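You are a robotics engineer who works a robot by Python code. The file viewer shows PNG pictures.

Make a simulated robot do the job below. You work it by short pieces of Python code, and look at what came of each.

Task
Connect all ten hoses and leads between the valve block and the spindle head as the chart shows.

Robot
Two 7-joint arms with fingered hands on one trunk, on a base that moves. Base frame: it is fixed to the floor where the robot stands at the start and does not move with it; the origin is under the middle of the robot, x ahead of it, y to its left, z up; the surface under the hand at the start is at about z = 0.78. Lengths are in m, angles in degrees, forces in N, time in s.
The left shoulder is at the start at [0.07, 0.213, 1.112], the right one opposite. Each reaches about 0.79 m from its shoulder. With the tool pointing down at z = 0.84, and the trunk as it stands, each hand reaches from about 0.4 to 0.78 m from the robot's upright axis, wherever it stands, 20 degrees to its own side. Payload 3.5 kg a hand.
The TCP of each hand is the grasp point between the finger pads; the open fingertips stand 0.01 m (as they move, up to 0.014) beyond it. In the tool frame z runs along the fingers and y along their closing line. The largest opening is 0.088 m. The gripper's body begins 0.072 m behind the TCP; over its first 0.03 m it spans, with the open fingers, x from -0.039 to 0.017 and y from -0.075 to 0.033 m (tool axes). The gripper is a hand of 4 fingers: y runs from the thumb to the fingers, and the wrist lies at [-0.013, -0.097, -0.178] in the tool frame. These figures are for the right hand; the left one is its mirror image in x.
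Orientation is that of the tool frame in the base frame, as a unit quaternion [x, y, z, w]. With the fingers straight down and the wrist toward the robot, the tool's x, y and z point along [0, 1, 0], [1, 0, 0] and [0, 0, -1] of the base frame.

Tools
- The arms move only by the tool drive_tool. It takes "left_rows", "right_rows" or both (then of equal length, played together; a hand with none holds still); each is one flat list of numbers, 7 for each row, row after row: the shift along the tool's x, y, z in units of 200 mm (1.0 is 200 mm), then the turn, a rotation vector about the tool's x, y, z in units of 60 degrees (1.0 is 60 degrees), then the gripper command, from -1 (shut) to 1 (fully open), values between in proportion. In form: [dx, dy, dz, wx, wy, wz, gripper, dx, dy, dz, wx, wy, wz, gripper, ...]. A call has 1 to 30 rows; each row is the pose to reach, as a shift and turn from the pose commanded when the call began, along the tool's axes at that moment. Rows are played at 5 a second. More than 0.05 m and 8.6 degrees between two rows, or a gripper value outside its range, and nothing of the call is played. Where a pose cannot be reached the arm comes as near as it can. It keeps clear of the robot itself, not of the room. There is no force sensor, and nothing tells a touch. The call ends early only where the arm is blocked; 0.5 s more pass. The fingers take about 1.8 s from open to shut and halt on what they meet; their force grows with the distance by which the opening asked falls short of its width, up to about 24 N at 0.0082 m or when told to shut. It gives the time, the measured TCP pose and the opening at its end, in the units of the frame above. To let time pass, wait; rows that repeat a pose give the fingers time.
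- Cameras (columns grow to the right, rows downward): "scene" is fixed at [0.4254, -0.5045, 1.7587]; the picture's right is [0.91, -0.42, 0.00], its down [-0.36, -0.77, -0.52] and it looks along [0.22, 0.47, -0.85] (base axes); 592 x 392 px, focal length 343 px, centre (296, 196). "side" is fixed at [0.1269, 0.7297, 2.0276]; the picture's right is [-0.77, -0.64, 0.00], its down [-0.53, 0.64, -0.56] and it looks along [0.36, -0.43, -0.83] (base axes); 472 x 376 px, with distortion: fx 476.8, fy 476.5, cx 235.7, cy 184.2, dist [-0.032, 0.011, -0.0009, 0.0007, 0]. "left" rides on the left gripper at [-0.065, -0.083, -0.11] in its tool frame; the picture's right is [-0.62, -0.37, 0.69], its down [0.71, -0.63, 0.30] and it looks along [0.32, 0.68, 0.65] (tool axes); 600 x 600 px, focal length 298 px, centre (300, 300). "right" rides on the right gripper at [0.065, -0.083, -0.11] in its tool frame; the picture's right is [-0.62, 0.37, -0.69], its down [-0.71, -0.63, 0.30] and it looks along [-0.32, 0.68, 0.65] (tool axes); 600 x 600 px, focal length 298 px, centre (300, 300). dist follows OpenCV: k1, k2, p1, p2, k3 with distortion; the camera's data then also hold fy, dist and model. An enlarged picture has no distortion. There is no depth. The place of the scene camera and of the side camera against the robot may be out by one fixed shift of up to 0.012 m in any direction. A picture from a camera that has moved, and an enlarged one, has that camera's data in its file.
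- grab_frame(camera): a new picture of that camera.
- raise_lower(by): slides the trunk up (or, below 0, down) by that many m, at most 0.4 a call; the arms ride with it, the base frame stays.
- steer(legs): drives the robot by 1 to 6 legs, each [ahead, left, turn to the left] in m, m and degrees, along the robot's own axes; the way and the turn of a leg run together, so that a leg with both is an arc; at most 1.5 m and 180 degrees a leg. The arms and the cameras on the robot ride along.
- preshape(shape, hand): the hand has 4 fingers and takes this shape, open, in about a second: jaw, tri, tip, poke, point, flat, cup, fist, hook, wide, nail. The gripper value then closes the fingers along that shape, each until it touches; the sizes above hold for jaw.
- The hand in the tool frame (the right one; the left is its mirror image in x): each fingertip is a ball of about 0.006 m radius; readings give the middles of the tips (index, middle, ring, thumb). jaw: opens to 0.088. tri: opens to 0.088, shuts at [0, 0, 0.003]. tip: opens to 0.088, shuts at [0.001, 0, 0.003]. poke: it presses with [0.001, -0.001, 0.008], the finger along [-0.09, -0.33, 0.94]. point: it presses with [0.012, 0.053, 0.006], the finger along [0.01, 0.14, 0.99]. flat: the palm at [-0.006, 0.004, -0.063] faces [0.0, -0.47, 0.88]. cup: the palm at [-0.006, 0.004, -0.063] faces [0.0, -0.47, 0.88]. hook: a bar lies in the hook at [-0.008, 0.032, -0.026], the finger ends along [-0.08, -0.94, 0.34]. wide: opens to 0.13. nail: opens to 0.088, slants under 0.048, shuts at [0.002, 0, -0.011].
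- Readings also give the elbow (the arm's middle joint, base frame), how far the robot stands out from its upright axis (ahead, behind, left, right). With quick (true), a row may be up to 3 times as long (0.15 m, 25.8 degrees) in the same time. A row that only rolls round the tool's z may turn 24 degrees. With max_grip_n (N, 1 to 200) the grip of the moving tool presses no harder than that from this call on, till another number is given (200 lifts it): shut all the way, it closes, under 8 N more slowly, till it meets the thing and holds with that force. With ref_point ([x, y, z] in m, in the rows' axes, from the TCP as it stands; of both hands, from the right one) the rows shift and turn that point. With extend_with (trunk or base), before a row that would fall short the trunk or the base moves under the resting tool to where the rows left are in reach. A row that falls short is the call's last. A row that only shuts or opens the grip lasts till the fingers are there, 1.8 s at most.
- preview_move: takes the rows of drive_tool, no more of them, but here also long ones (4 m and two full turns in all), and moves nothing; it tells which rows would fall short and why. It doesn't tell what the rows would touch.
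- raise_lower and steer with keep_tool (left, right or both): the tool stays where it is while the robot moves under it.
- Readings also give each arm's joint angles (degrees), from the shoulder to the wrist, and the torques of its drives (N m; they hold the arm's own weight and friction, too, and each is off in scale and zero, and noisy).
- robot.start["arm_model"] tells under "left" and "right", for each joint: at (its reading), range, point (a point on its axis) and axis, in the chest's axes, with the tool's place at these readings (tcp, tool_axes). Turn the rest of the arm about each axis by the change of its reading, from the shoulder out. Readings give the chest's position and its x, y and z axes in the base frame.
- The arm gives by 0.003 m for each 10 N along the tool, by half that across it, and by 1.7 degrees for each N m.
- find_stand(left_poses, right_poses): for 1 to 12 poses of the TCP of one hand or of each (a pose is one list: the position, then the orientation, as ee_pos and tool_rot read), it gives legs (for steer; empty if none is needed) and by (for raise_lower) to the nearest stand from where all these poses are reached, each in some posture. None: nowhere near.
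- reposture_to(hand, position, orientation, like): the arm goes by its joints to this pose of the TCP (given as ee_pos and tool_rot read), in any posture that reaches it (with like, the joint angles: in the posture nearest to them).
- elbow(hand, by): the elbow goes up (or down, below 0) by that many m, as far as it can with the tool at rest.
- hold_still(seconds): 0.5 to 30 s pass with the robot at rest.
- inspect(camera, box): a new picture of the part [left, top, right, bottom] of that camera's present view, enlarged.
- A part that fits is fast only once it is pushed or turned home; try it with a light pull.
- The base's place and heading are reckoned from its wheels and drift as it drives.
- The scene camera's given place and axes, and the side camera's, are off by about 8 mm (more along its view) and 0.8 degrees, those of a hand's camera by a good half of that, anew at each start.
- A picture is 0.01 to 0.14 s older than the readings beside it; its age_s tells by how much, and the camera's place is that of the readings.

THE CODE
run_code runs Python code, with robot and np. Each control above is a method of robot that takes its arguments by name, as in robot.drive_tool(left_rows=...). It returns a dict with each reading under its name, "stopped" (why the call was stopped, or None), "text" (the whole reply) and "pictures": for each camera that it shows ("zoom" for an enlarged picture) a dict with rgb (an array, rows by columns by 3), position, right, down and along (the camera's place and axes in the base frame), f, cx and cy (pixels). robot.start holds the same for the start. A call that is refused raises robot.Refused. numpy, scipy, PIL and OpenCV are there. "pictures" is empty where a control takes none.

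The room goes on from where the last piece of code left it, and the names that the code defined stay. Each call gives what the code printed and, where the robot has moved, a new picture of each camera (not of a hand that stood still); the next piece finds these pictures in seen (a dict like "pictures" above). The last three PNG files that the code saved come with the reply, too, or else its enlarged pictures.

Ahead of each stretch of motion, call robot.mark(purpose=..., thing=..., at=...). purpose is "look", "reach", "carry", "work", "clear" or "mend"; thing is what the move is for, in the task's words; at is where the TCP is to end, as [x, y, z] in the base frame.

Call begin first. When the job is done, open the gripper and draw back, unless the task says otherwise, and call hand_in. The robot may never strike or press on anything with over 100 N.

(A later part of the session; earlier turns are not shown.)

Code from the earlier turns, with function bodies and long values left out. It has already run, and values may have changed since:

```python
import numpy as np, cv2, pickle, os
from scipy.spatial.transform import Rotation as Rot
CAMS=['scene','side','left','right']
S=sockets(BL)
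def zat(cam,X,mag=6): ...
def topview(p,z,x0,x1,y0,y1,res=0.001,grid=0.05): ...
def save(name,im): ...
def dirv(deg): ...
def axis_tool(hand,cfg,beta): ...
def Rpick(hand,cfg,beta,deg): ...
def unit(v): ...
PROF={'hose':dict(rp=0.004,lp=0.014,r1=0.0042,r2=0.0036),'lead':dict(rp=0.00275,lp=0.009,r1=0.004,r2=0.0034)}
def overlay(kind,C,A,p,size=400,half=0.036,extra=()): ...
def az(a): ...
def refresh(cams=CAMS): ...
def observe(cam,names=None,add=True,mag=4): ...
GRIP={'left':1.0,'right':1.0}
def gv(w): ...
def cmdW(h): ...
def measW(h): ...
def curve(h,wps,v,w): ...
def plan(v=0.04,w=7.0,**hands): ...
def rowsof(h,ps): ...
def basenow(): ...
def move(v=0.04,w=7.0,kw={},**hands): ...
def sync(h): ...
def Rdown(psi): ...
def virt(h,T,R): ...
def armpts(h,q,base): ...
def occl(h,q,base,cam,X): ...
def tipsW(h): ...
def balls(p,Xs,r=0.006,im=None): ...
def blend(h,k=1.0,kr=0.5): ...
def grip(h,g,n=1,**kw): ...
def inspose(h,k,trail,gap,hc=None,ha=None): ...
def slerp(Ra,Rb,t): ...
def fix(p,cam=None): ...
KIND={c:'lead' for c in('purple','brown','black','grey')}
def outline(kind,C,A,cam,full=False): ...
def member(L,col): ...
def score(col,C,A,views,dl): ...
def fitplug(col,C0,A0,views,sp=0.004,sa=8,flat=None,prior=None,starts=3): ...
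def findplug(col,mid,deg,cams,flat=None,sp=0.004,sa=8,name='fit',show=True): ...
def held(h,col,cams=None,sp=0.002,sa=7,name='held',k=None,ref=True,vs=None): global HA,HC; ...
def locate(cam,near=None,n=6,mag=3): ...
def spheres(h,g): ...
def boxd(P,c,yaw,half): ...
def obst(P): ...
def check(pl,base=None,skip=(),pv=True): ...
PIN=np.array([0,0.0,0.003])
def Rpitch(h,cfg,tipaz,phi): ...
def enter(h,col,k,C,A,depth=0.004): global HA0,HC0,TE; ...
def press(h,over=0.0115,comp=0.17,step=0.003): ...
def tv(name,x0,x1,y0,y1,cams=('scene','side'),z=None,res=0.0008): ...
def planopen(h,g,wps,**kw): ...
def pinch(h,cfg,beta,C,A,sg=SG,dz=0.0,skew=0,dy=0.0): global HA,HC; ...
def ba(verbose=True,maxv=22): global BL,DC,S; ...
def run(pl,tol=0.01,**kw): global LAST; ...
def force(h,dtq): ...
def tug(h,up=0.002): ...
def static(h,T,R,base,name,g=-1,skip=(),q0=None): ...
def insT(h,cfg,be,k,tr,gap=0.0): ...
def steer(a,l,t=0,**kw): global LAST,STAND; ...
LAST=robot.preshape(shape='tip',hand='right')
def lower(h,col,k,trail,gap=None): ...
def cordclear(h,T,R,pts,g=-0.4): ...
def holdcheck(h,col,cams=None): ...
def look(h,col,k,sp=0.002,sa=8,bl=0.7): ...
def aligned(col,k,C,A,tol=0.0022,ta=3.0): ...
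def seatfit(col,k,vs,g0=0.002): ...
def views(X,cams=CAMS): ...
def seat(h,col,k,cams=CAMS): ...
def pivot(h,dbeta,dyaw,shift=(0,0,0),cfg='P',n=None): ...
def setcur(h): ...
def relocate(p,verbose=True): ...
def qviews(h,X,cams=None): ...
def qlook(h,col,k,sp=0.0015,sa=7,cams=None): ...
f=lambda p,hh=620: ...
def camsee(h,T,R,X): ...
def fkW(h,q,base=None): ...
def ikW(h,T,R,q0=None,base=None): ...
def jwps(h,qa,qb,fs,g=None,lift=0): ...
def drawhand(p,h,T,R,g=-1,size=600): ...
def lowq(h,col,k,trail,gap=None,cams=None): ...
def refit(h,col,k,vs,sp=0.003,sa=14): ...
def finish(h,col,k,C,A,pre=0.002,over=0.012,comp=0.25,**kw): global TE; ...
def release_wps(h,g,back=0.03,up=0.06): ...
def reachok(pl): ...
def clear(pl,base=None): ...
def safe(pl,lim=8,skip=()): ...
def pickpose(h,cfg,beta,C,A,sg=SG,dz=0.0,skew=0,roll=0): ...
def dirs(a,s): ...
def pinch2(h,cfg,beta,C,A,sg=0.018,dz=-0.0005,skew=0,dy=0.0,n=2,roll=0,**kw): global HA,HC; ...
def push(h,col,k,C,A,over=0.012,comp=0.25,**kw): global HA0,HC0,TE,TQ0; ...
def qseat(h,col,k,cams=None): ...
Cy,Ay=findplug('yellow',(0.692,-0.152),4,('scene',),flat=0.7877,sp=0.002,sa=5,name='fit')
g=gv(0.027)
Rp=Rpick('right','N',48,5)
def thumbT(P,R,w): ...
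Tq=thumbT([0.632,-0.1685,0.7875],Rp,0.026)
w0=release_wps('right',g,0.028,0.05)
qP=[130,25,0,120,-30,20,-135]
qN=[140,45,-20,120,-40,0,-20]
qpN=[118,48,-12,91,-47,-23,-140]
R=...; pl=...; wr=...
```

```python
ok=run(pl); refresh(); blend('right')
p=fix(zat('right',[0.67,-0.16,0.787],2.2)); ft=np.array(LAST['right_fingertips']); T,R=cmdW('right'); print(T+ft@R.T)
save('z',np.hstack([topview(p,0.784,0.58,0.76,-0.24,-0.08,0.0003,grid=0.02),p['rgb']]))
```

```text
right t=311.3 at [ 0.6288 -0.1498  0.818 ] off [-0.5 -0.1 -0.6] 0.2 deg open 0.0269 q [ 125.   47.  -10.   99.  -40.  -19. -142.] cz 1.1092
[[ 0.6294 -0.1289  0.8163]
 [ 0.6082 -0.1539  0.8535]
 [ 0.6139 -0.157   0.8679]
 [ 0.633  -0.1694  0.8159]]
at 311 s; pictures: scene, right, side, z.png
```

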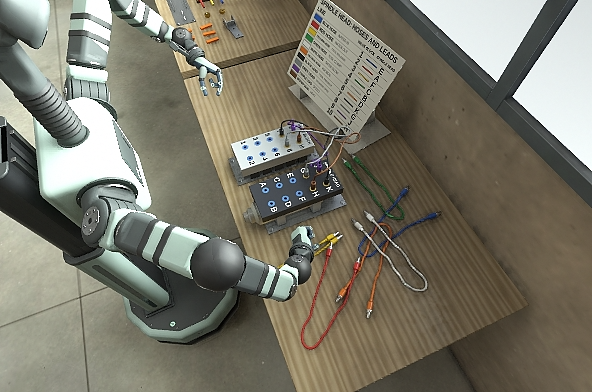

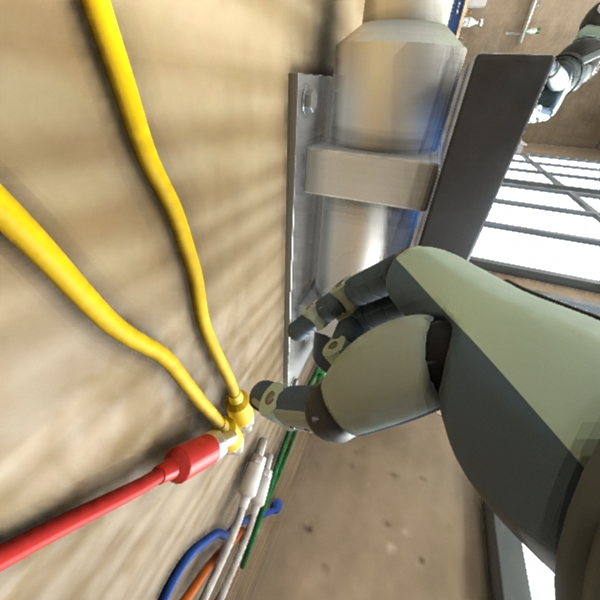

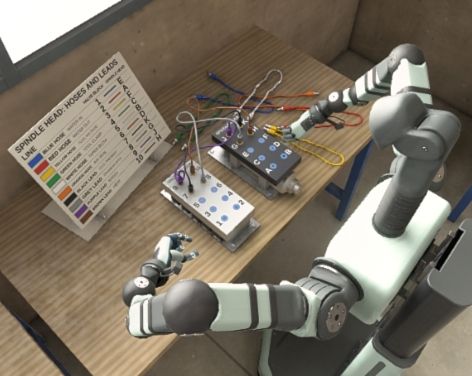

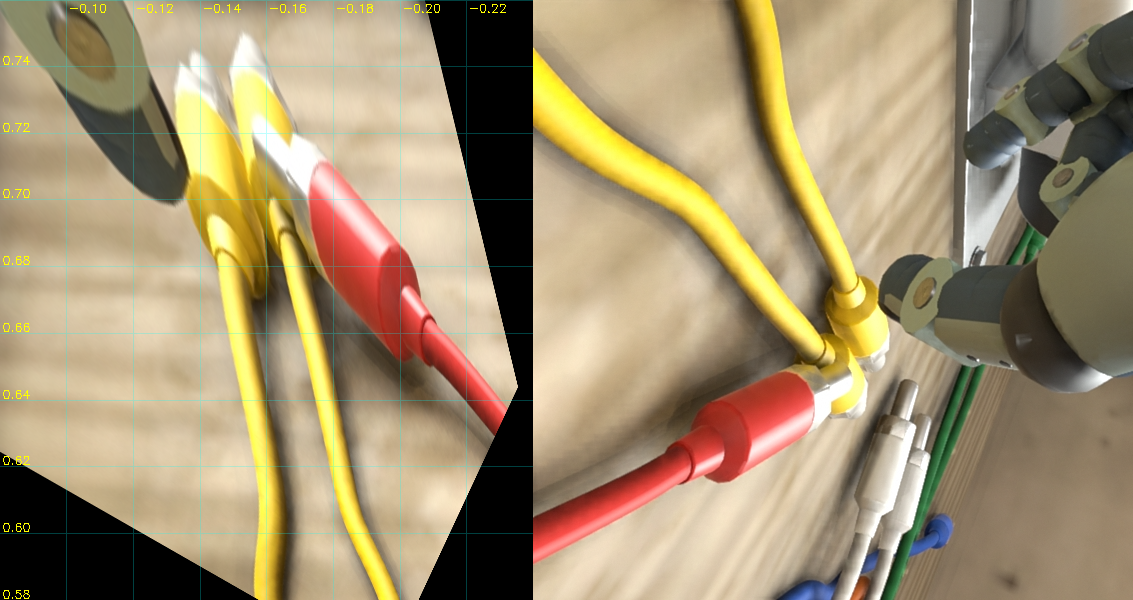

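```python
T,R=cmdW('right'); T0=T+[0,0.0004,-0.0285]
pl=plan(v=0.012,right=[(T0+[0,0,0.008],R,None,0.016),(T0,R),(T0+[0.006,0.012,0],R),(T0+[0.022,0.027,0],R),(T0+[0.036,0.027,0.001],R)])
if safe(pl,skip=('table',)): ok=run(pl)
refresh(); blend('right')
tv('tv',0.56,0.76,-0.26,-0.05,res=0.0004)
```

```text
right 8 rows; margin (30, 0) err 0.0000 end q [ 112.   43.   -0.   90.  -41.  -16. -137.] {'table': (1.8, 'itip', 2), 'spindle': (27.8, 'mpip', 7)}
right t=313.4 at [ 0.6649 -0.1218  0.7894] off [-0.3 -0.2 -1.4] 0.3 deg open 0.0262 q [ 113.   44.    1.   91.  -39.  -16. -138.] cz 1.1093
at 313 s; pictures: scene, right, side, tv.png
```

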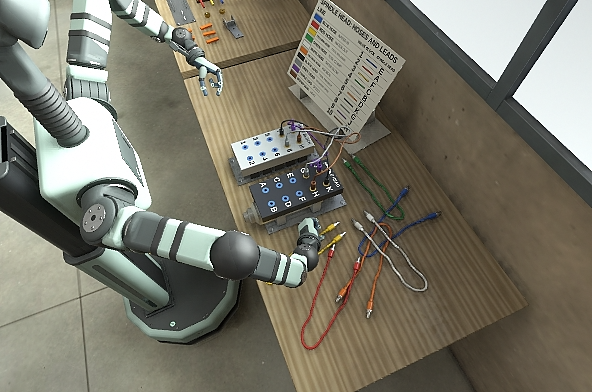

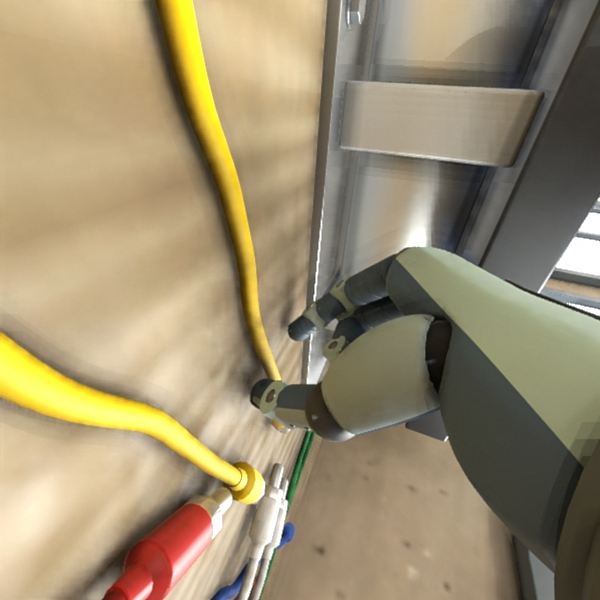

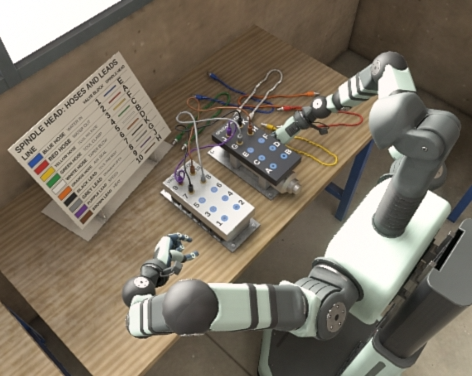

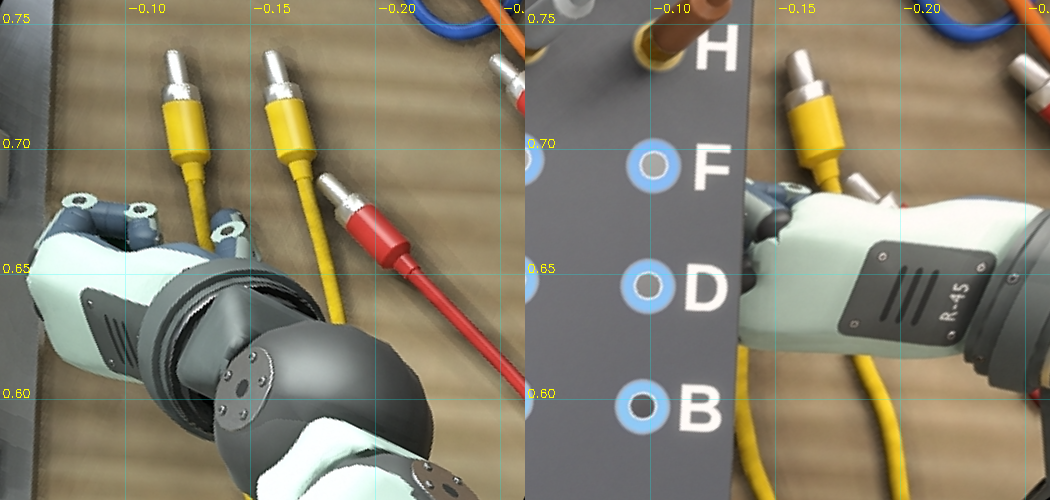

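```python
Cy,Ay=findplug('yellow',(0.708,-0.124),7,('scene',),flat=0.7877,sp=0.002,sa=5,name='fit')
Tp,Rp=pickpose('right','N',48,Cy,Ay,0.0175,dz=-0.0005); T,R=cmdW('right'); print(Tp-T)
pl=plan(v=0.015,right=[(Tp+[-0.015,-0.002,0.0015],Rp),(Tp,Rp)])
if safe(pl,skip=('table',)):
    ok=run(pl); refresh(['right','scene']); blend('right',0.5)
    ps=[fix(zat('right',Cy-0.016*Ay,4)),fix(zat('scene',Cy-0.016*Ay,6))]
    save('z',np.hstack([overlay('hose',Cy,Ay,p,500) for p in ps])); T,R=cmdW('right'); print(T+np.array(LAST['right_fingertips'])[[0,3]]@R.T, Cy-0.0175*Ay)
```

```text
fit shoulder [ 0.7239 -0.1219  0.7877] dir 9.6 slope 0.0 [('scene', 0.46)]
[ 0.0397 -0.0038  0.0002]
right 4 rows; margin (35, 0) err 0.0000 end q [ 104.   41.    8.   74.  -41.  -27. -133.] {'table': (1.3, 'itip', 3), 'spindle': (29.9, 'mpip', 0)}
right t=314.7 at [ 0.704  -0.1256  0.7903] off [-0.7 -0.4  0.9] 0.2 deg open 0.0262 q [ 106.   41.    7.   76.  -41.  -26. -133.] cz 1.1093
[[ 0.7034 -0.1049  0.7876]
 [ 0.7098 -0.1446  0.7876]] [ 0.7066 -0.1248  0.7877]
at 315 s; pictures: scene, right, side, fit.png, z.png
```

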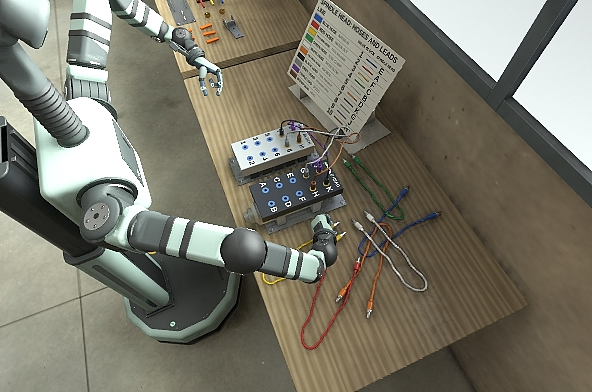

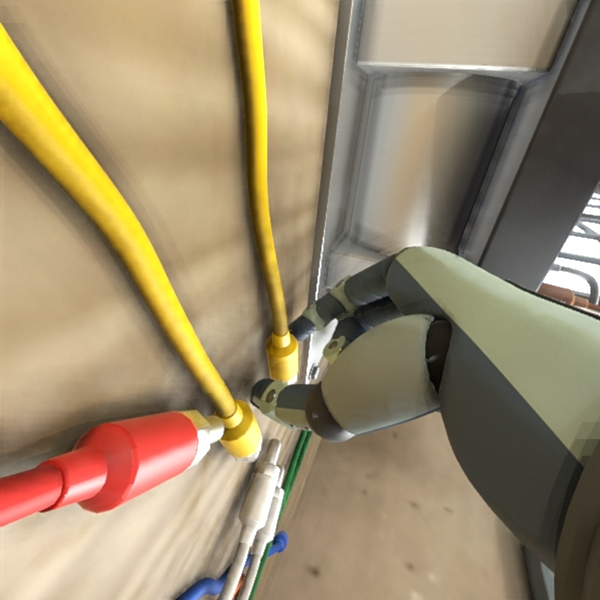

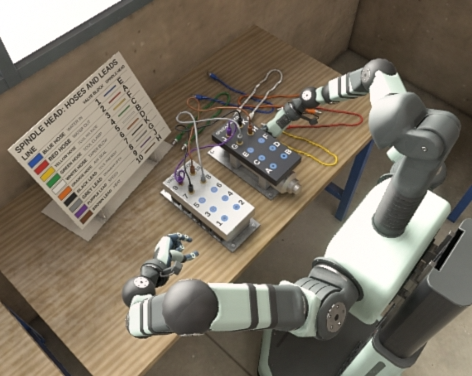

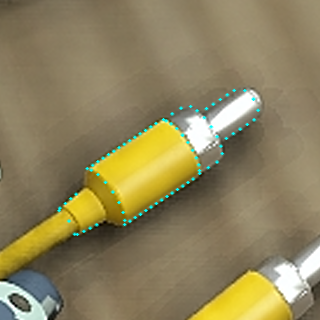

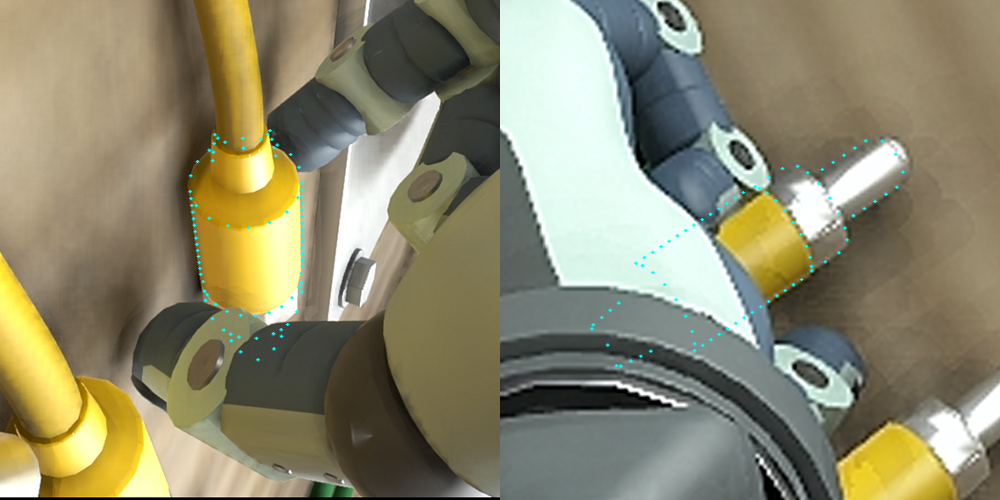

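```python
T,R=cmdW('right'); ok=run({'right':[(T+[0.0005,0,-0.0008],R,-1)]*2},max_grip_n=18)
HA=axis_tool('right','N',48); HC=PIN+[0,-0.001,-0.0005]+0.0175*HA
print(np.array(LAST['right_fingertips'])[[0,3]].ravel())
C,A,vs=holdcheck('right','yellow',cams=['right','scene'])
```

```text
right t=316.4 at [ 0.7056 -0.1255  0.7894] off [ 0.3 -0.5  0.5] 0.1 deg open 0.0098 q [ 106.   41.    7.   75.  -41.  -26. -133.] cz 1.1093
[ 0.0012  0.0108  0.0028  0.0005 -0.0099  0.0023]
held [-0.0127  0.0008  0.0139] [-0.7577  0.023   0.6522] beta 49.3 pinch at s=-17.7 off [0.1 0.  0.1] [('right', 0.18), ('scene', 0.16)]
  fingertips beyond the axis by 0.2 mm
at 316 s; pictures: scene, right, side, held.png
```

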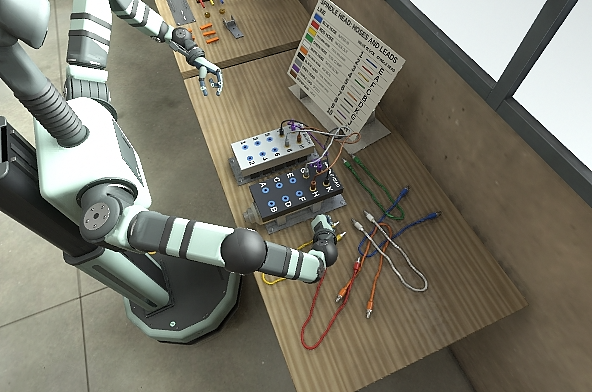

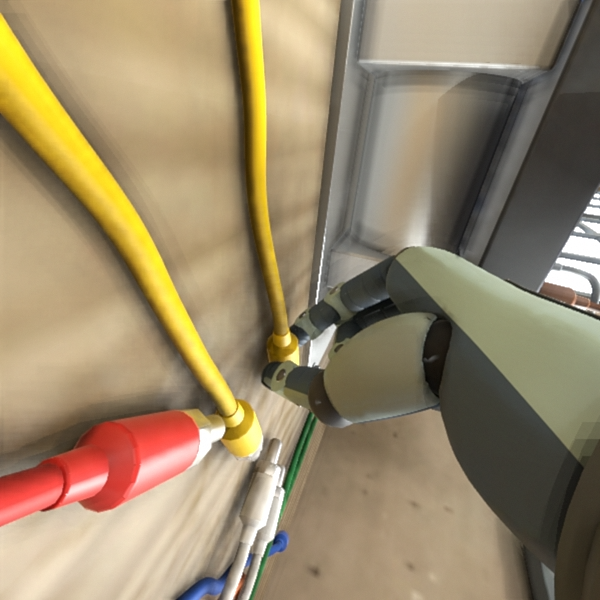

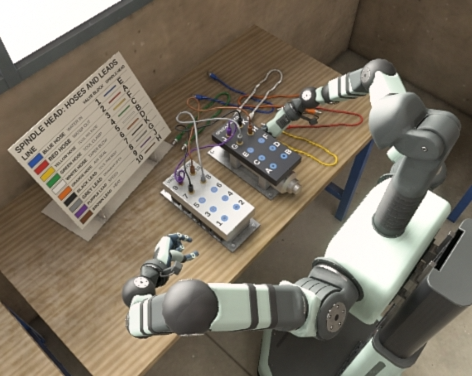

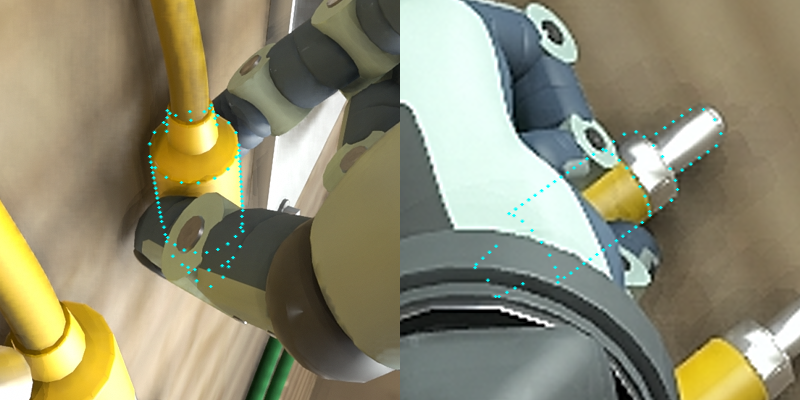

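```python
T,R=cmdW('right'); Th,Rh=inspose('right','F',262,0.027)
wr=[(T+[0,-0.002,0.03],slerp(R,Rh,0.03),-1,0.02),(np.array([0.685,-0.125,0.895]),slerp(R,Rh,0.4)),(np.array([0.652,-0.085,0.955]),slerp(R,Rh,0.85)),(Th+[-0.003,-0.012,0.01],Rh),(Th,Rh,-1,0.015)]
pl=plan(v=0.03,w=6.5,right=wr)
if safe(pl):
    robot.mark(purpose='carry',thing='yellow hose plug to socket F',at=[float(x) for x in Th]); ok=run(pl)
    C,A,vs=qlook('right','yellow','F',sp=0.003,sa=12,cams=CAMS)
```

```text
right 24 rows; margin (26, 21) err 0.0000 end q [129.  69.  36. 118.  12.   4. -20.] {'table': (7.8, 'itip', 0), 'spindle': (31.1, 'mpip', 0), 'pH': (25.5, 'itip', 23)}
right t=321.6 at [ 0.6421 -0.0304  0.944 ] off [-0.3  0.3  2.1] 0.1 deg open 0.0095 q [141.  61.  18. 119.   1.   3. -15.] cz 1.1062
   left rings ['A', 'C', 'D', 'E', 'F'][-0.42  0.3  -0.15  0.03 -0.01  0.02]
   right rings ['D', 'E', 'F'][-0.45 -0.68  0.07  0.08 -0.01  0.02]
held [-0.0163  0.0014  0.0015] [-0.9998  0.0193  0.0009] beta 89.9 pinch at s=-18.3 off [-0.  -0.4  0.8] [('scene', 0.13), ('side', 0.16), ('left', 0.2), ('right', 0.24)]
  tip - socket [ -2.6 -20.8  21.8] shoulder - socket [ -1.2 -11.8  32.4] tilt [ -5.8 -36.9]
  beyond axis 0.0 mm; tips [ 0.0012  0.0108  0.0028  0.0028 -0.0094  0.0017] camera-borne TCP - cmd [ 0.7 -0.5  0.7]
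at 323 s; pictures: scene, right, side, held.png
```

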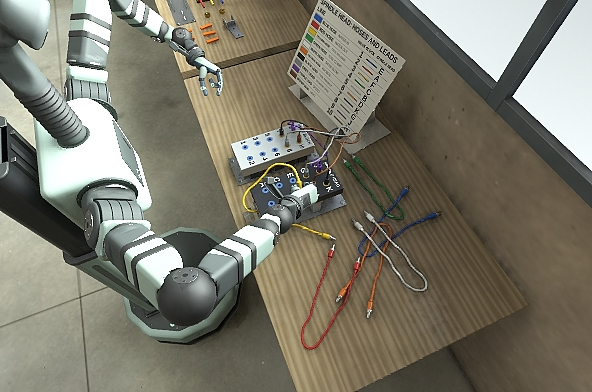

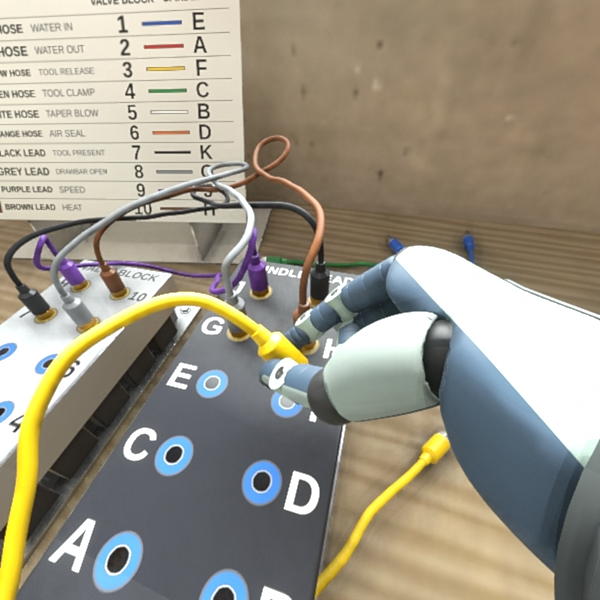

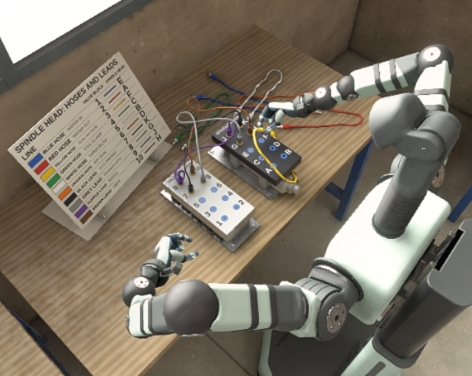

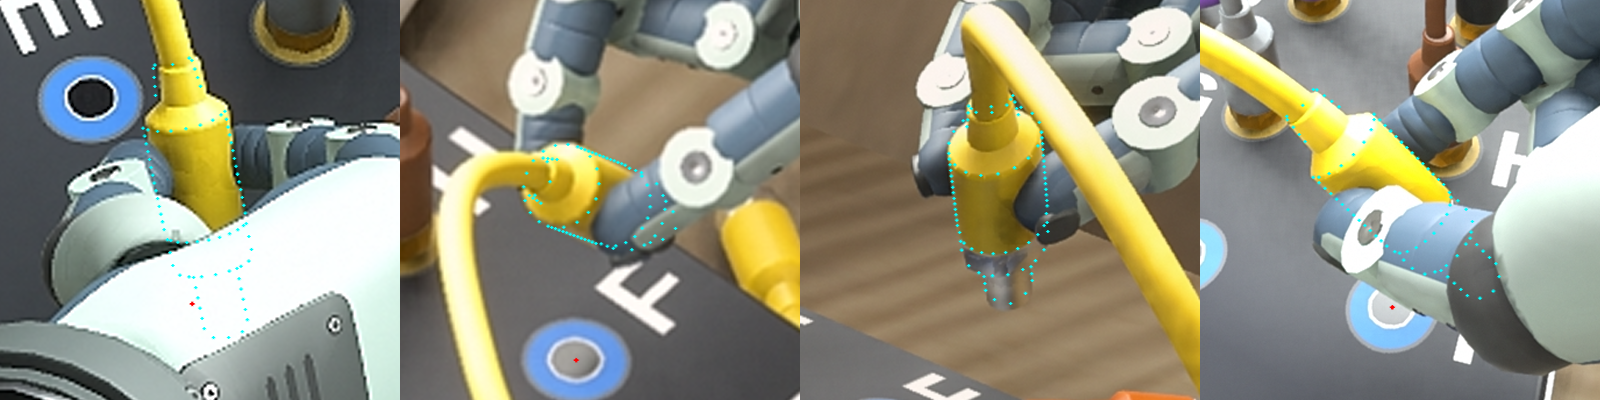

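```python
def ball(col,C,A):
    P=PROF[KIND[col]]; return C+(P['lp']-P['rp'])*A
def over_hole(h,col,k,C,A,gap=0.003,v=0.012,R2=None):
    T,R=cmdW(h); b=ball(col,C,A); bt=(b-T)@R; R2=R if R2 is None else R2
    Tn=S[k]+[0,0,PROF[KIND[col]]['rp']+gap]-R2@bt
    pl=plan(v=v,w=4,**{h:[(Tn,R2)]})
    if safe(pl,lim=3): run(pl)
def report(col,k,C,A):
    b=ball(col,C,A)-S[k]; print('  ball',np.round(b[:2]*1000,1),'bottom %.1f'%((b[2]-PROF[KIND[col]]['rp'])*1000),'lean %.1f'%np.degrees(np.arccos(-A[2])))
over_hole('right','yellow','F',C,A)
C,A,vs=qlook('right','yellow','F',sp=0.002,sa=8,cams=('left','side','right')); report('yellow','F',C,A)
```

```text
right 4 rows; margin (26, 0) err 0.0000 end q [131.  60.  24. 118.  -0.   7. -16.] {'spindle': (19.6, 'itip', 3), 'pH': (12.4, 'mpip', 3), 'pG': (33.6, 'itip', 3)}
right t=324.3 at [ 0.6442 -0.0125  0.9253] off [-0.4 -0.   1.2] 0.1 deg open 0.0085 q [134.  58.  20. 119.  -3.   7. -15.] cz 1.1062
   left rings ['A', 'C', 'D', 'E', 'F'][-0.5   0.3  -0.05  0.04  0.01  0.02]
   right rings ['C', 'D', 'E'][ 0.88 -0.55  1.24  0.07  0.16 -0.01]
held [-0.0157  0.001   0.0017] [-0.9998  0.0092 -0.015 ] beta 90.9 pinch at s=-15.5 off [-0.  -0.3  0.6] [('left', 0.2), ('side', 0.18), ('right', 0.26)]
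  tip - socket [-0.9 -2.1  4.4] shoulder - socket [ 0.7  7.  14.9] tilt [ -6.5 -37.5]
  beyond axis 0.3 mm; tips [-0.001   0.0112  0.0034  0.0006 -0.0101  0.0017] camera-borne TCP - cmd [0.9 0.4 1.1]
  ball [-0.5  0.5] bottom 3.4 lean 41.6
at 324 s; pictures: scene, right, side, held.png
```

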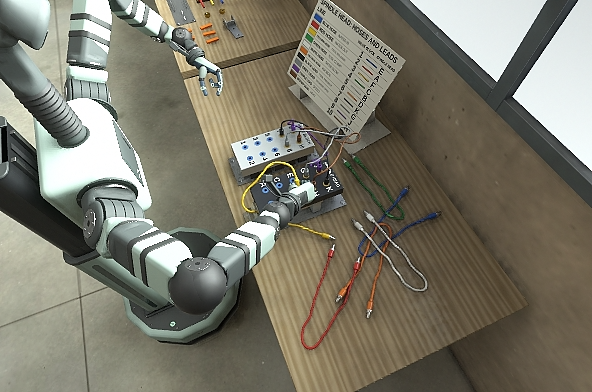

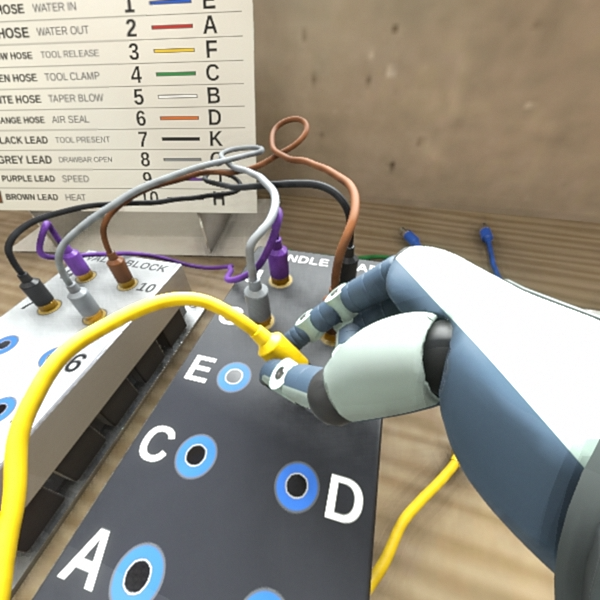

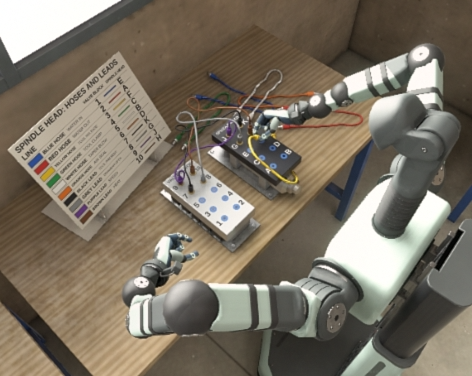

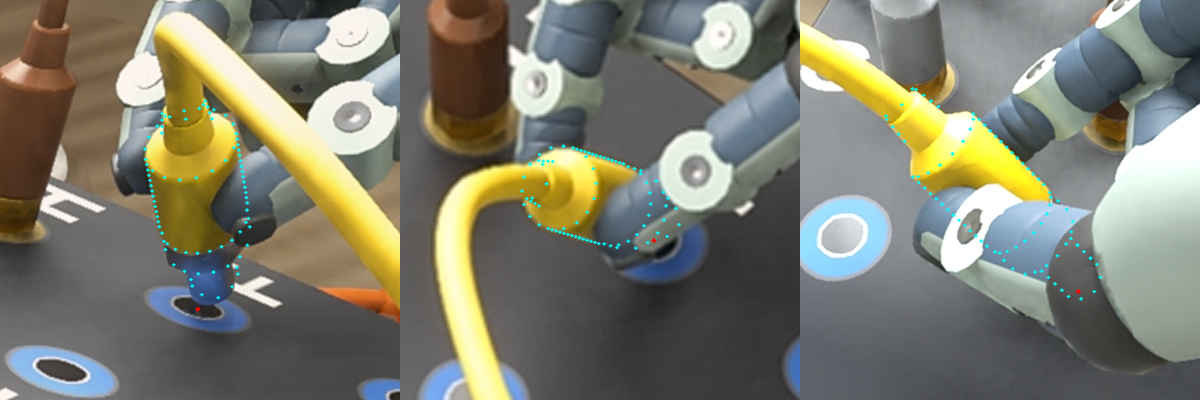

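```python
T,R=cmdW('right'); TQ0=np.array(LAST['right_joint torques'])
robot.mark(purpose='work',thing='push yellow hose plug into F',at=[float(x) for x in T+[-0.002,-0.017,-0.01]])
rows=[(0.4,-0.3,-2.2),(0.4,-0.5,-4.8),(0.2,-1.8,-7.0)]
ok=run({'right':[(T+np.array(d)/1000,R,-1) for d in rows]})
print('force',force('right',np.array(LAST['right_joint torques'])-TQ0))
C,A,vs=qlook('right','yellow','F',sp=0.002,sa=8,cams=('left','side','right')); report('yellow','F',C,A)
```

```text
right t=325.3 at [ 0.6455 -0.0126  0.9207] off [0.7 1.7 3.6] 0.3 deg open 0.0093 q [133.  58.  20. 118.  -4.   7. -15.] cz 1.1063
force [-0.4397  2.1119  3.1809]
   left rings ['A', 'C', 'E', 'F'][-0.15  0.18  0.65 -0.1   0.06  0.1 ]
   right rings ['C', 'D', 'E'][-0.   -1.21  0.04  0.07  0.03  0.04]
held [-0.0122  0.0011  0.0011] [-0.9988  0.026  -0.0422] beta 92.4 pinch at s=-12.7 off [-0.1 -1.3  0.5] [('left', 0.19), ('side', 0.2), ('right', 0.27)]
  tip - socket [-0.  -2.4  0.7] shoulder - socket [ 1.4  7.  10.9] tilt [ -5.7 -38.8]
  beyond axis -0.0 mm; tips [ 0.0002  0.0091  0.0027  0.0006 -0.0101  0.0017] camera-borne TCP - cmd [1.1 1.8 2.9]
  ball [0.4 0.3] bottom -0.4 lean 43.1
at 325 s; pictures: scene, right, side, held.png
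```

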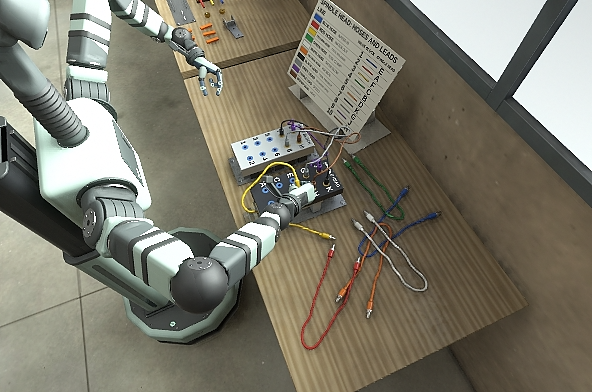

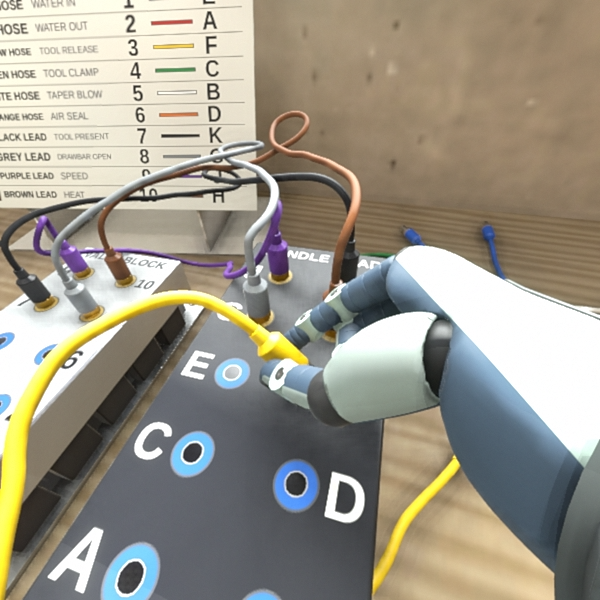

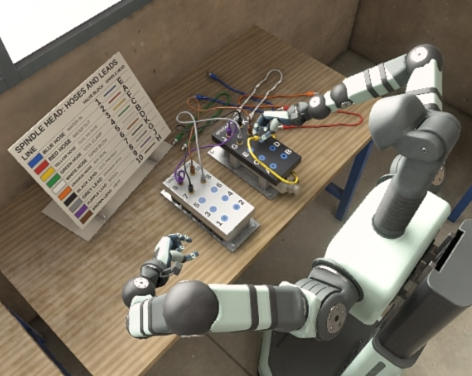

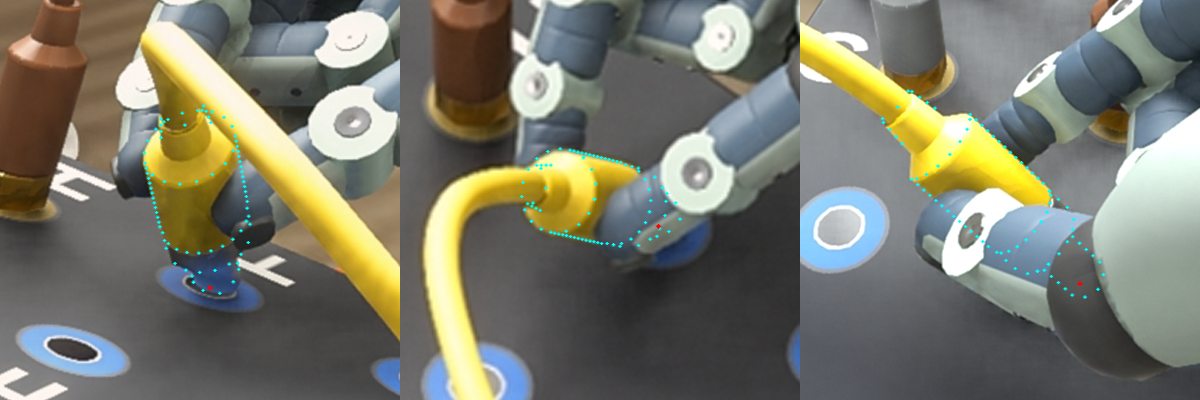

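```python
T,R=cmdW('right'); u=unit(np.r_[-A[:2],0]); Ta=T.copy()
arc=lambda dy,dz:(Ta+u*dy/1000+[0,0,dz/1000],R,-1)
ok=run({'right':[arc(-1.5,1.0),arc(-3.5,2.5),arc(-5.6,3.7),arc(-7.6,4.7)]})
print('force',force('right',np.array(LAST['right_joint torques'])-TQ0))
HA=R.T@unit(np.r_[-u[:2]*np.sin(np.radians(25)),-np.cos(np.radians(25))]); HC=PIN+0.013*HA
C,A,vs=qlook('right','yellow','F',sp=0.003,sa=10,cams=('left','side','right')); report('yellow','F',C,A)
```

```text
right t=326.3 at [ 0.6438 -0.0187  0.9251] off [0.1 3.1 3.3] 0.3 deg open 0.0092 q [135.  59.  19. 118.  -3.   6. -16.] cz 1.1062
force [1.27   3.6329 2.4323]
   left rings ['A', 'C', 'D', 'E', 'F'][-0.23  0.47  0.73 -0.08  0.07  0.09]
   right rings ['C', 'D', 'E'][ 0.77 -0.53  0.42  0.01  0.07 -0.05]
held [-0.0114  0.0009  0.0046] [-0.9911  0.0312  0.1295] beta 82.6 pinch at s=-12.1 off [-0.1 -1.  -0.8] [('left', 0.24), ('side', 0.19), ('right', 0.26)]
  tip - socket [-0.5 -4.9  2.3] shoulder - socket [ 0.5  2.7 14. ] tilt [ -4.3 -31.1]
  beyond axis -0.2 mm; tips [ 0.0002  0.0091  0.0027  0.0006 -0.0101  0.0017] camera-borne TCP - cmd [0.6 2.5 2.8]
  ball [-0.2 -2.8] bottom 1.6 lean 33.3
at 326 s; pictures: scene, right, side, held.png
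```

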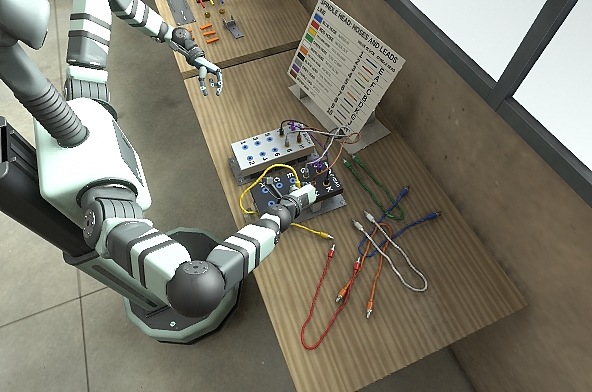

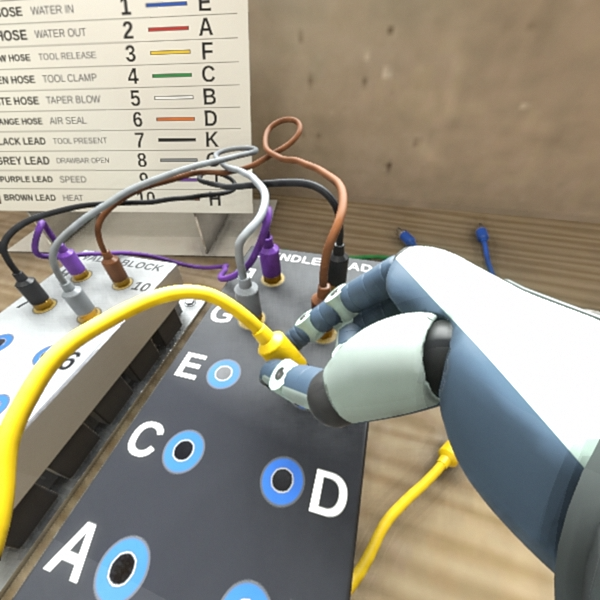

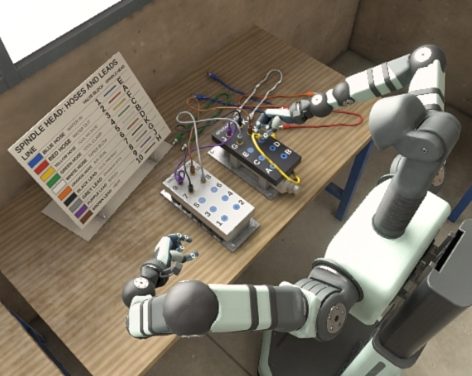

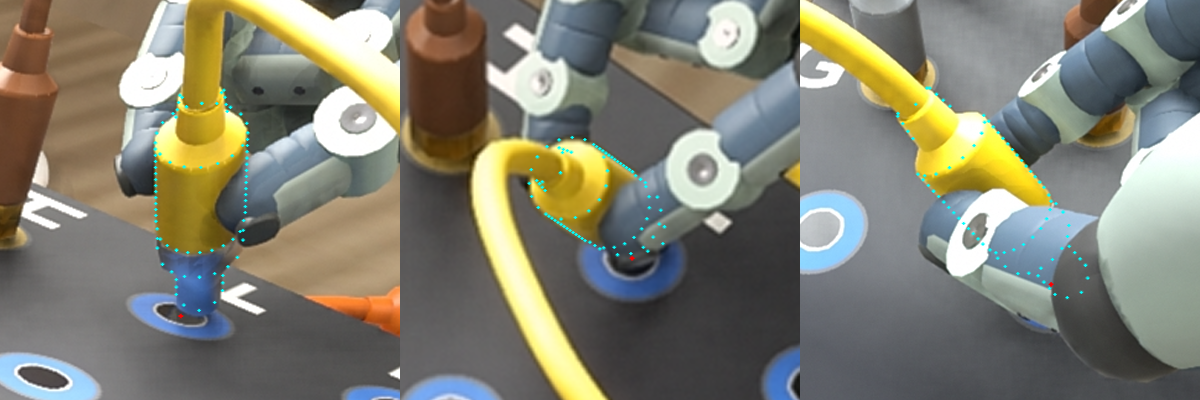

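```python
T,R=cmdW('right'); Tm,Rm=measW('right')
HC=(C-Tm)@R; bt=HC+0.010*HA    # ball in the unloaded tool frame
R2=R@Rot.from_euler('y',22,degrees=True).as_matrix(); print('lean after',np.degrees(np.arccos(-(R2@HA)[2])))
Tn=S['F']+[0,0,0.004+0.0045]-R2@bt
pl=plan(v=0.008,w=5,right=[(Tm+[0,0,0.002],R),(Tn,R2)])
if safe(pl,lim=3):
    robot.mark(purpose='mend',thing='stand the yellow hose plug upright over F',at=[float(x) for x in Tn]); ok=run(pl,max_grip_n=200)
    C,A,vs=qlook('right','yellow','F',sp=0.003,sa=12,cams=('left','side','right')); report('yellow','F',C,A)
```

```text
lean after 11.27882407859684
right 7 rows; margin (26, 0) err 0.0000 end q [116.  69.  28. 112. -21.  -4. -17.] {'spindle': (16.3, 'rpip', 6), 'pH': (17.1, 'mpip', 1)}
right t=328.2 at [ 0.6427 -0.0249  0.9334] off [0.1 0.6 2.4] 0.3 deg open 0.0001 q [120.  67.  23. 113. -25.  -4. -15.] cz 1.1066
   left rings ['A', 'C'][ 0.01 -0.03  0.38 -0.02 -0.03  0.01]
   right rings ['C', 'D'][ 0.67 -0.25  0.12  0.05  0.08 -0.01]
held [-0.0222  0.0008  0.0041] [-0.9627  0.0984  0.2522] beta 75.3 pinch at s=-21.5 off [0.3 0.  1.1] [('left', 0.09), ('side', 0.1), ('right', 0.08)]
  tip - socket [ 0.  -1.4 -1.5] shoulder - socket [-0.9 -0.3 12.5] tilt [ 3.6 -4.6]
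  beyond axis 1.0 mm; tips [ 0.003  -0.0052 -0.0004 -0.0055  0.0026 -0.0002] camera-borne TCP - cmd [ 0.8 -0.1  1.1]
  ball [-0.2 -1.1] bottom -1.5 lean 5.9
at 328 s; pictures: scene, right, side, held.png
```

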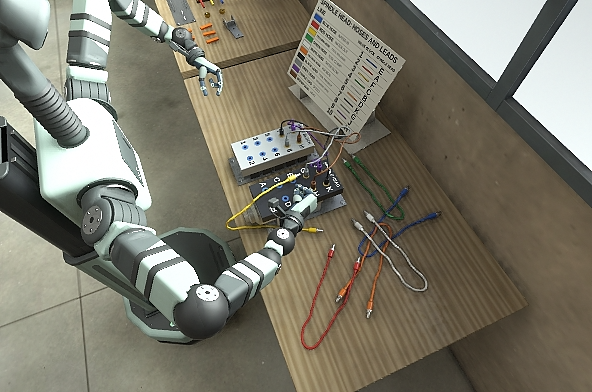

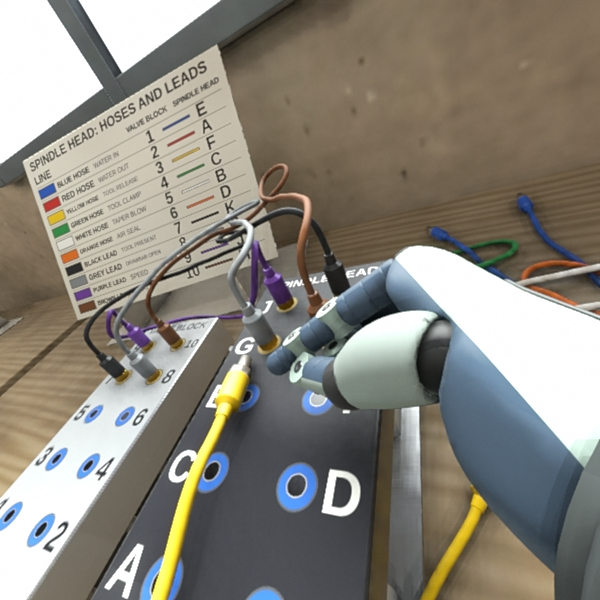

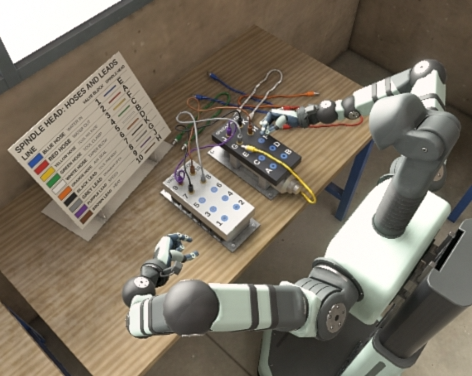

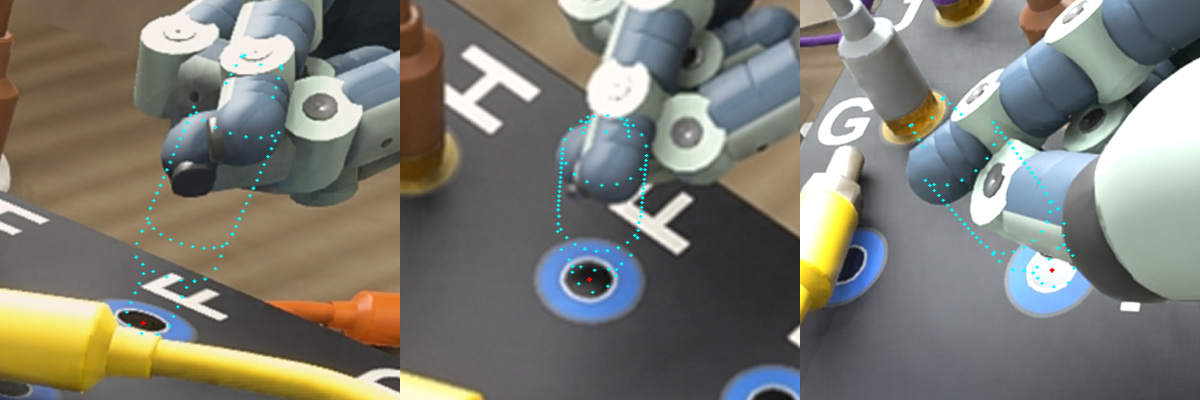

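```python
refresh(); blend('right')
Cy,Ay=findplug('yellow',(0.638,0.03,0.9037),3,('right','left','scene','side'),sp=0.005,sa=10,name='fit')
tv('tv',0.34,0.78,-0.25,0.15,res=0.0007)
b=basenow()
for B in (b,[b[0],b[1],0,1.18],[b[0],b[1],0,1.05]):
    print(B)
    for be in (78,):
        static('right',*pickpose('right','P',be,Cy,Ay,0.017),B,'R pick',g=-0.35,q0=[130,20,10,120,50,60,90])
        static('left',*pickpose('left','P',be,Cy,Ay,0.017),B,'L pick',g=-0.35,q0=[130,20,10,120,50,60,90])
        for tr in (190,215,240): static('right',*insT('right','P',be,'F',tr),B,'R F %d'%tr,q0=qP)
        for tr in (150,): static('left',*insT('left','P',be,'F',tr),B,'L F %d'%tr,q0=[107,7,29,120,-58,38,-160])
        static('right',*insT('right','P',be,'3',170),B,'R 3',q0=qP)
```

```text
fit shoulder [0.6593 0.0274 0.9041] dir 12.4 slope -10.9 [('right', 0.16), ('left', 0.28), ('scene', 0.32), ('side', 0.34)]
[0.125, 0.1663, 0.3, 1.1066]
R pick                 [129 -13  31  88  67 -32  66] e 0.000 m 10 {}
L pick                 [  94  -22  -17    9   -5 -114  149] e 0.246 m 0 {}
R F 190                [ 120   39   -9  117  -70    5 -172] e 0.015 m 0 {'spindle': (15, 'ipip')}
R F 215                [ 115   46    3   95  -65  -31 -165] e 0.000 m 7 {'spindle': (15, 'ipip')}
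R F 240                [  87   51   48   66  -61  -75 -151] e 0.000 m 21 {'spindle': (15, 'ipip')}
L F 150                [ 105   -5   35   92  -39   24 -154] e 0.000 m 18 {'valve': (10, 'cam'), 'spindle': (15, 'tmcp')}
R 3                    [ 108   -9   33  116  -18   84 -131] e 0.000 m 14 {'valve': (15, 'tmcp')}
[0.125, 0.1663, 0, 1.18]
R pick                 [117 -13  31  84  67 -24  70] e 0.000 m 10 {}
L pick                 [  91  -22  -18   19   -3 -102  150] e 0.263 m 0 {}
R F 190                [ 101   37   -3  105  -77    7 -172] e 0.023 m 0 {'spindle': (15, 'ipip')}
R F 215                [  96   46   13   84  -67  -31 -167] e 0.000 m 5 {'spindle': (15, 'ipip')}
R F 240                [  69   45   62   51  -63  -82 -152] e 0.000 m 20 {'spindle': (15, 'ipip')}
L F 150                [  93   -9   28   82  -46   24 -157] e 0.000 m 14 {'valve': (10, 'cam'), 'spindle': (15, 'tmcp')}
R 3                    [  98  -20   19  105  -33   86 -132] e 0.000 m 3 {'valve': (15, 'tmcp')}
[0.125, 0.1663, 0, 1.05]
R pick                 [137 -14  30  87  66 -39  61] e 0.000 m 9 {}
L pick                 [ 102  -22  -13   11   -3 -114  145] e 0.236 m 0 {}
R F 190                [ 135   43   -9  123  -59    3 -171] e 0.000 m 1 {'spindle': (15, 'ipip')}
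R F 215                [ 127   45   -3  100  -64  -31 -160] e 0.000 m 12 {'spindle': (15, 'ipip')}
R F 240                [  98   53   44   72  -58  -74 -148] e 0.000 m 24 {'spindle': (15, 'ipip')}
L F 150                [ 113   -1   41   98  -33   23 -150] e 0.000 m 22 {'valve': (10, 'cam'), 'spindle': (15, 'tmcp')}
R 3                    [ 107    5   52  122    2   81 -132] e 0.000 m 22 {'valve': (15, 'tmcp')}
at 328 s; pictures: fit.png, tv.png
```

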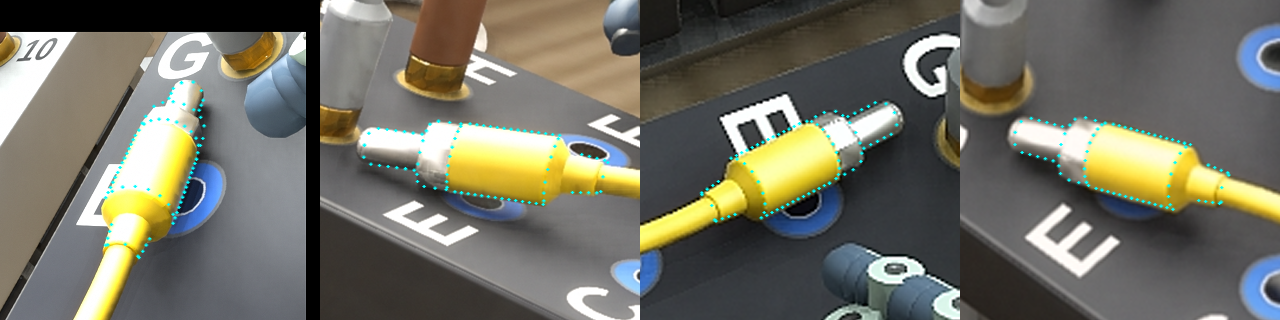

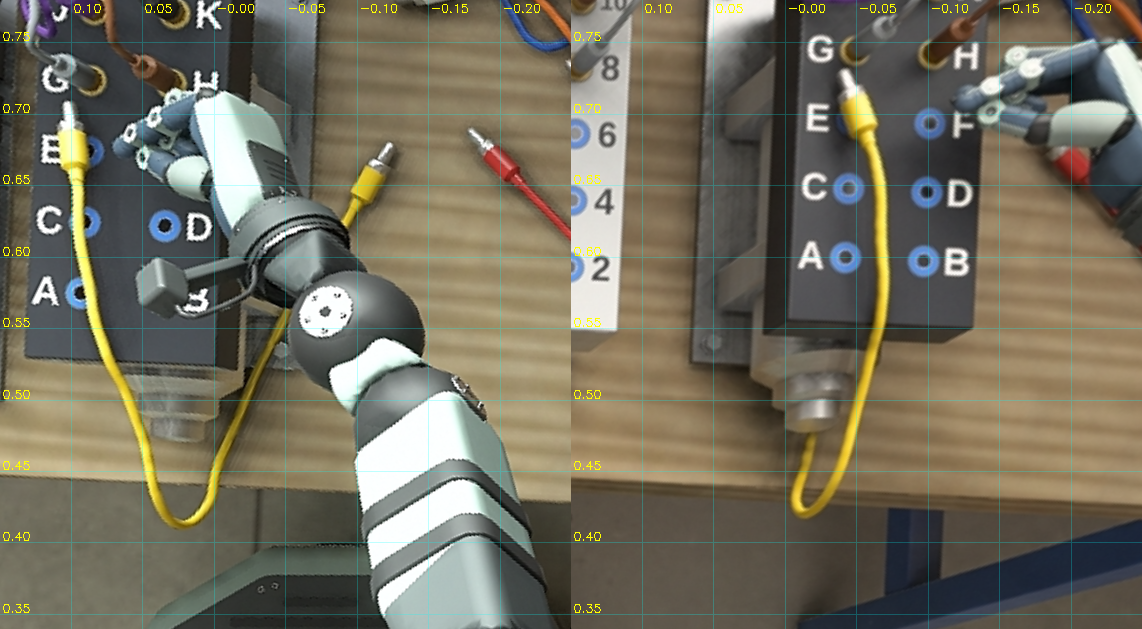

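```python
Tp,Rp=pickpose('right','N',68,Cy,Ay,0.0175); T,R=cmdW('right')
static('right',Tp,Rp,basenow(),'pick',g=-0.3,q0=qpN)
Tq=Tp+[-0.035,-0.02,0.075]
pl=plan(v=0.03,w=7,right=[(T+[-0.012,-0.02,0.03],slerp(R,Rp,0.12)),(T+[-0.035,-0.01,0.06],slerp(R,Rp,0.6)),(Tq,Rp)])
if safe(pl):
    robot.mark(purpose='mend',thing='regrip the yellow hose plug',at=[float(x) for x in Tp]); ok=run(pl)
    LAST=robot.preshape(shape='tri',hand='right'); GRIP['right']=1.0; print(LAST['stopped'],LAST['right_fingertips'],LAST['right_opening'],measW('right')[0],cmdW('right')[0])
```

```text
pick                   [131  20   9  93 -24 -41 -99] e 0.000 m 39 {}
right 20 rows; margin (25, 19) err 0.0000 end q [ 145.   33.   20.  102.   -0.  -48. -107.] {'spindle': (24.8, 'rdip', 0), 'pH': (25.1, 'idip', 0)}
right t=333.0 at [0.6065 0.0042 0.9854] off [-0.5  0.6  0.1] 0.4 deg open 0.0001 q [147.  25.   7. 102. -20. -46. -99.] cz 1.1109
None [[0.004, 0.044, 0.0041], [-0.0083, 0.0471, 0.0029], [-0.0212, -0.0056, -0.0468], [0.0002, -0.0471, 0.0018]] 0.0798 [0.6064 0.0041 0.9852] [0.607  0.0036 0.9853]
at 335 s; pictures: scene, right, side
```

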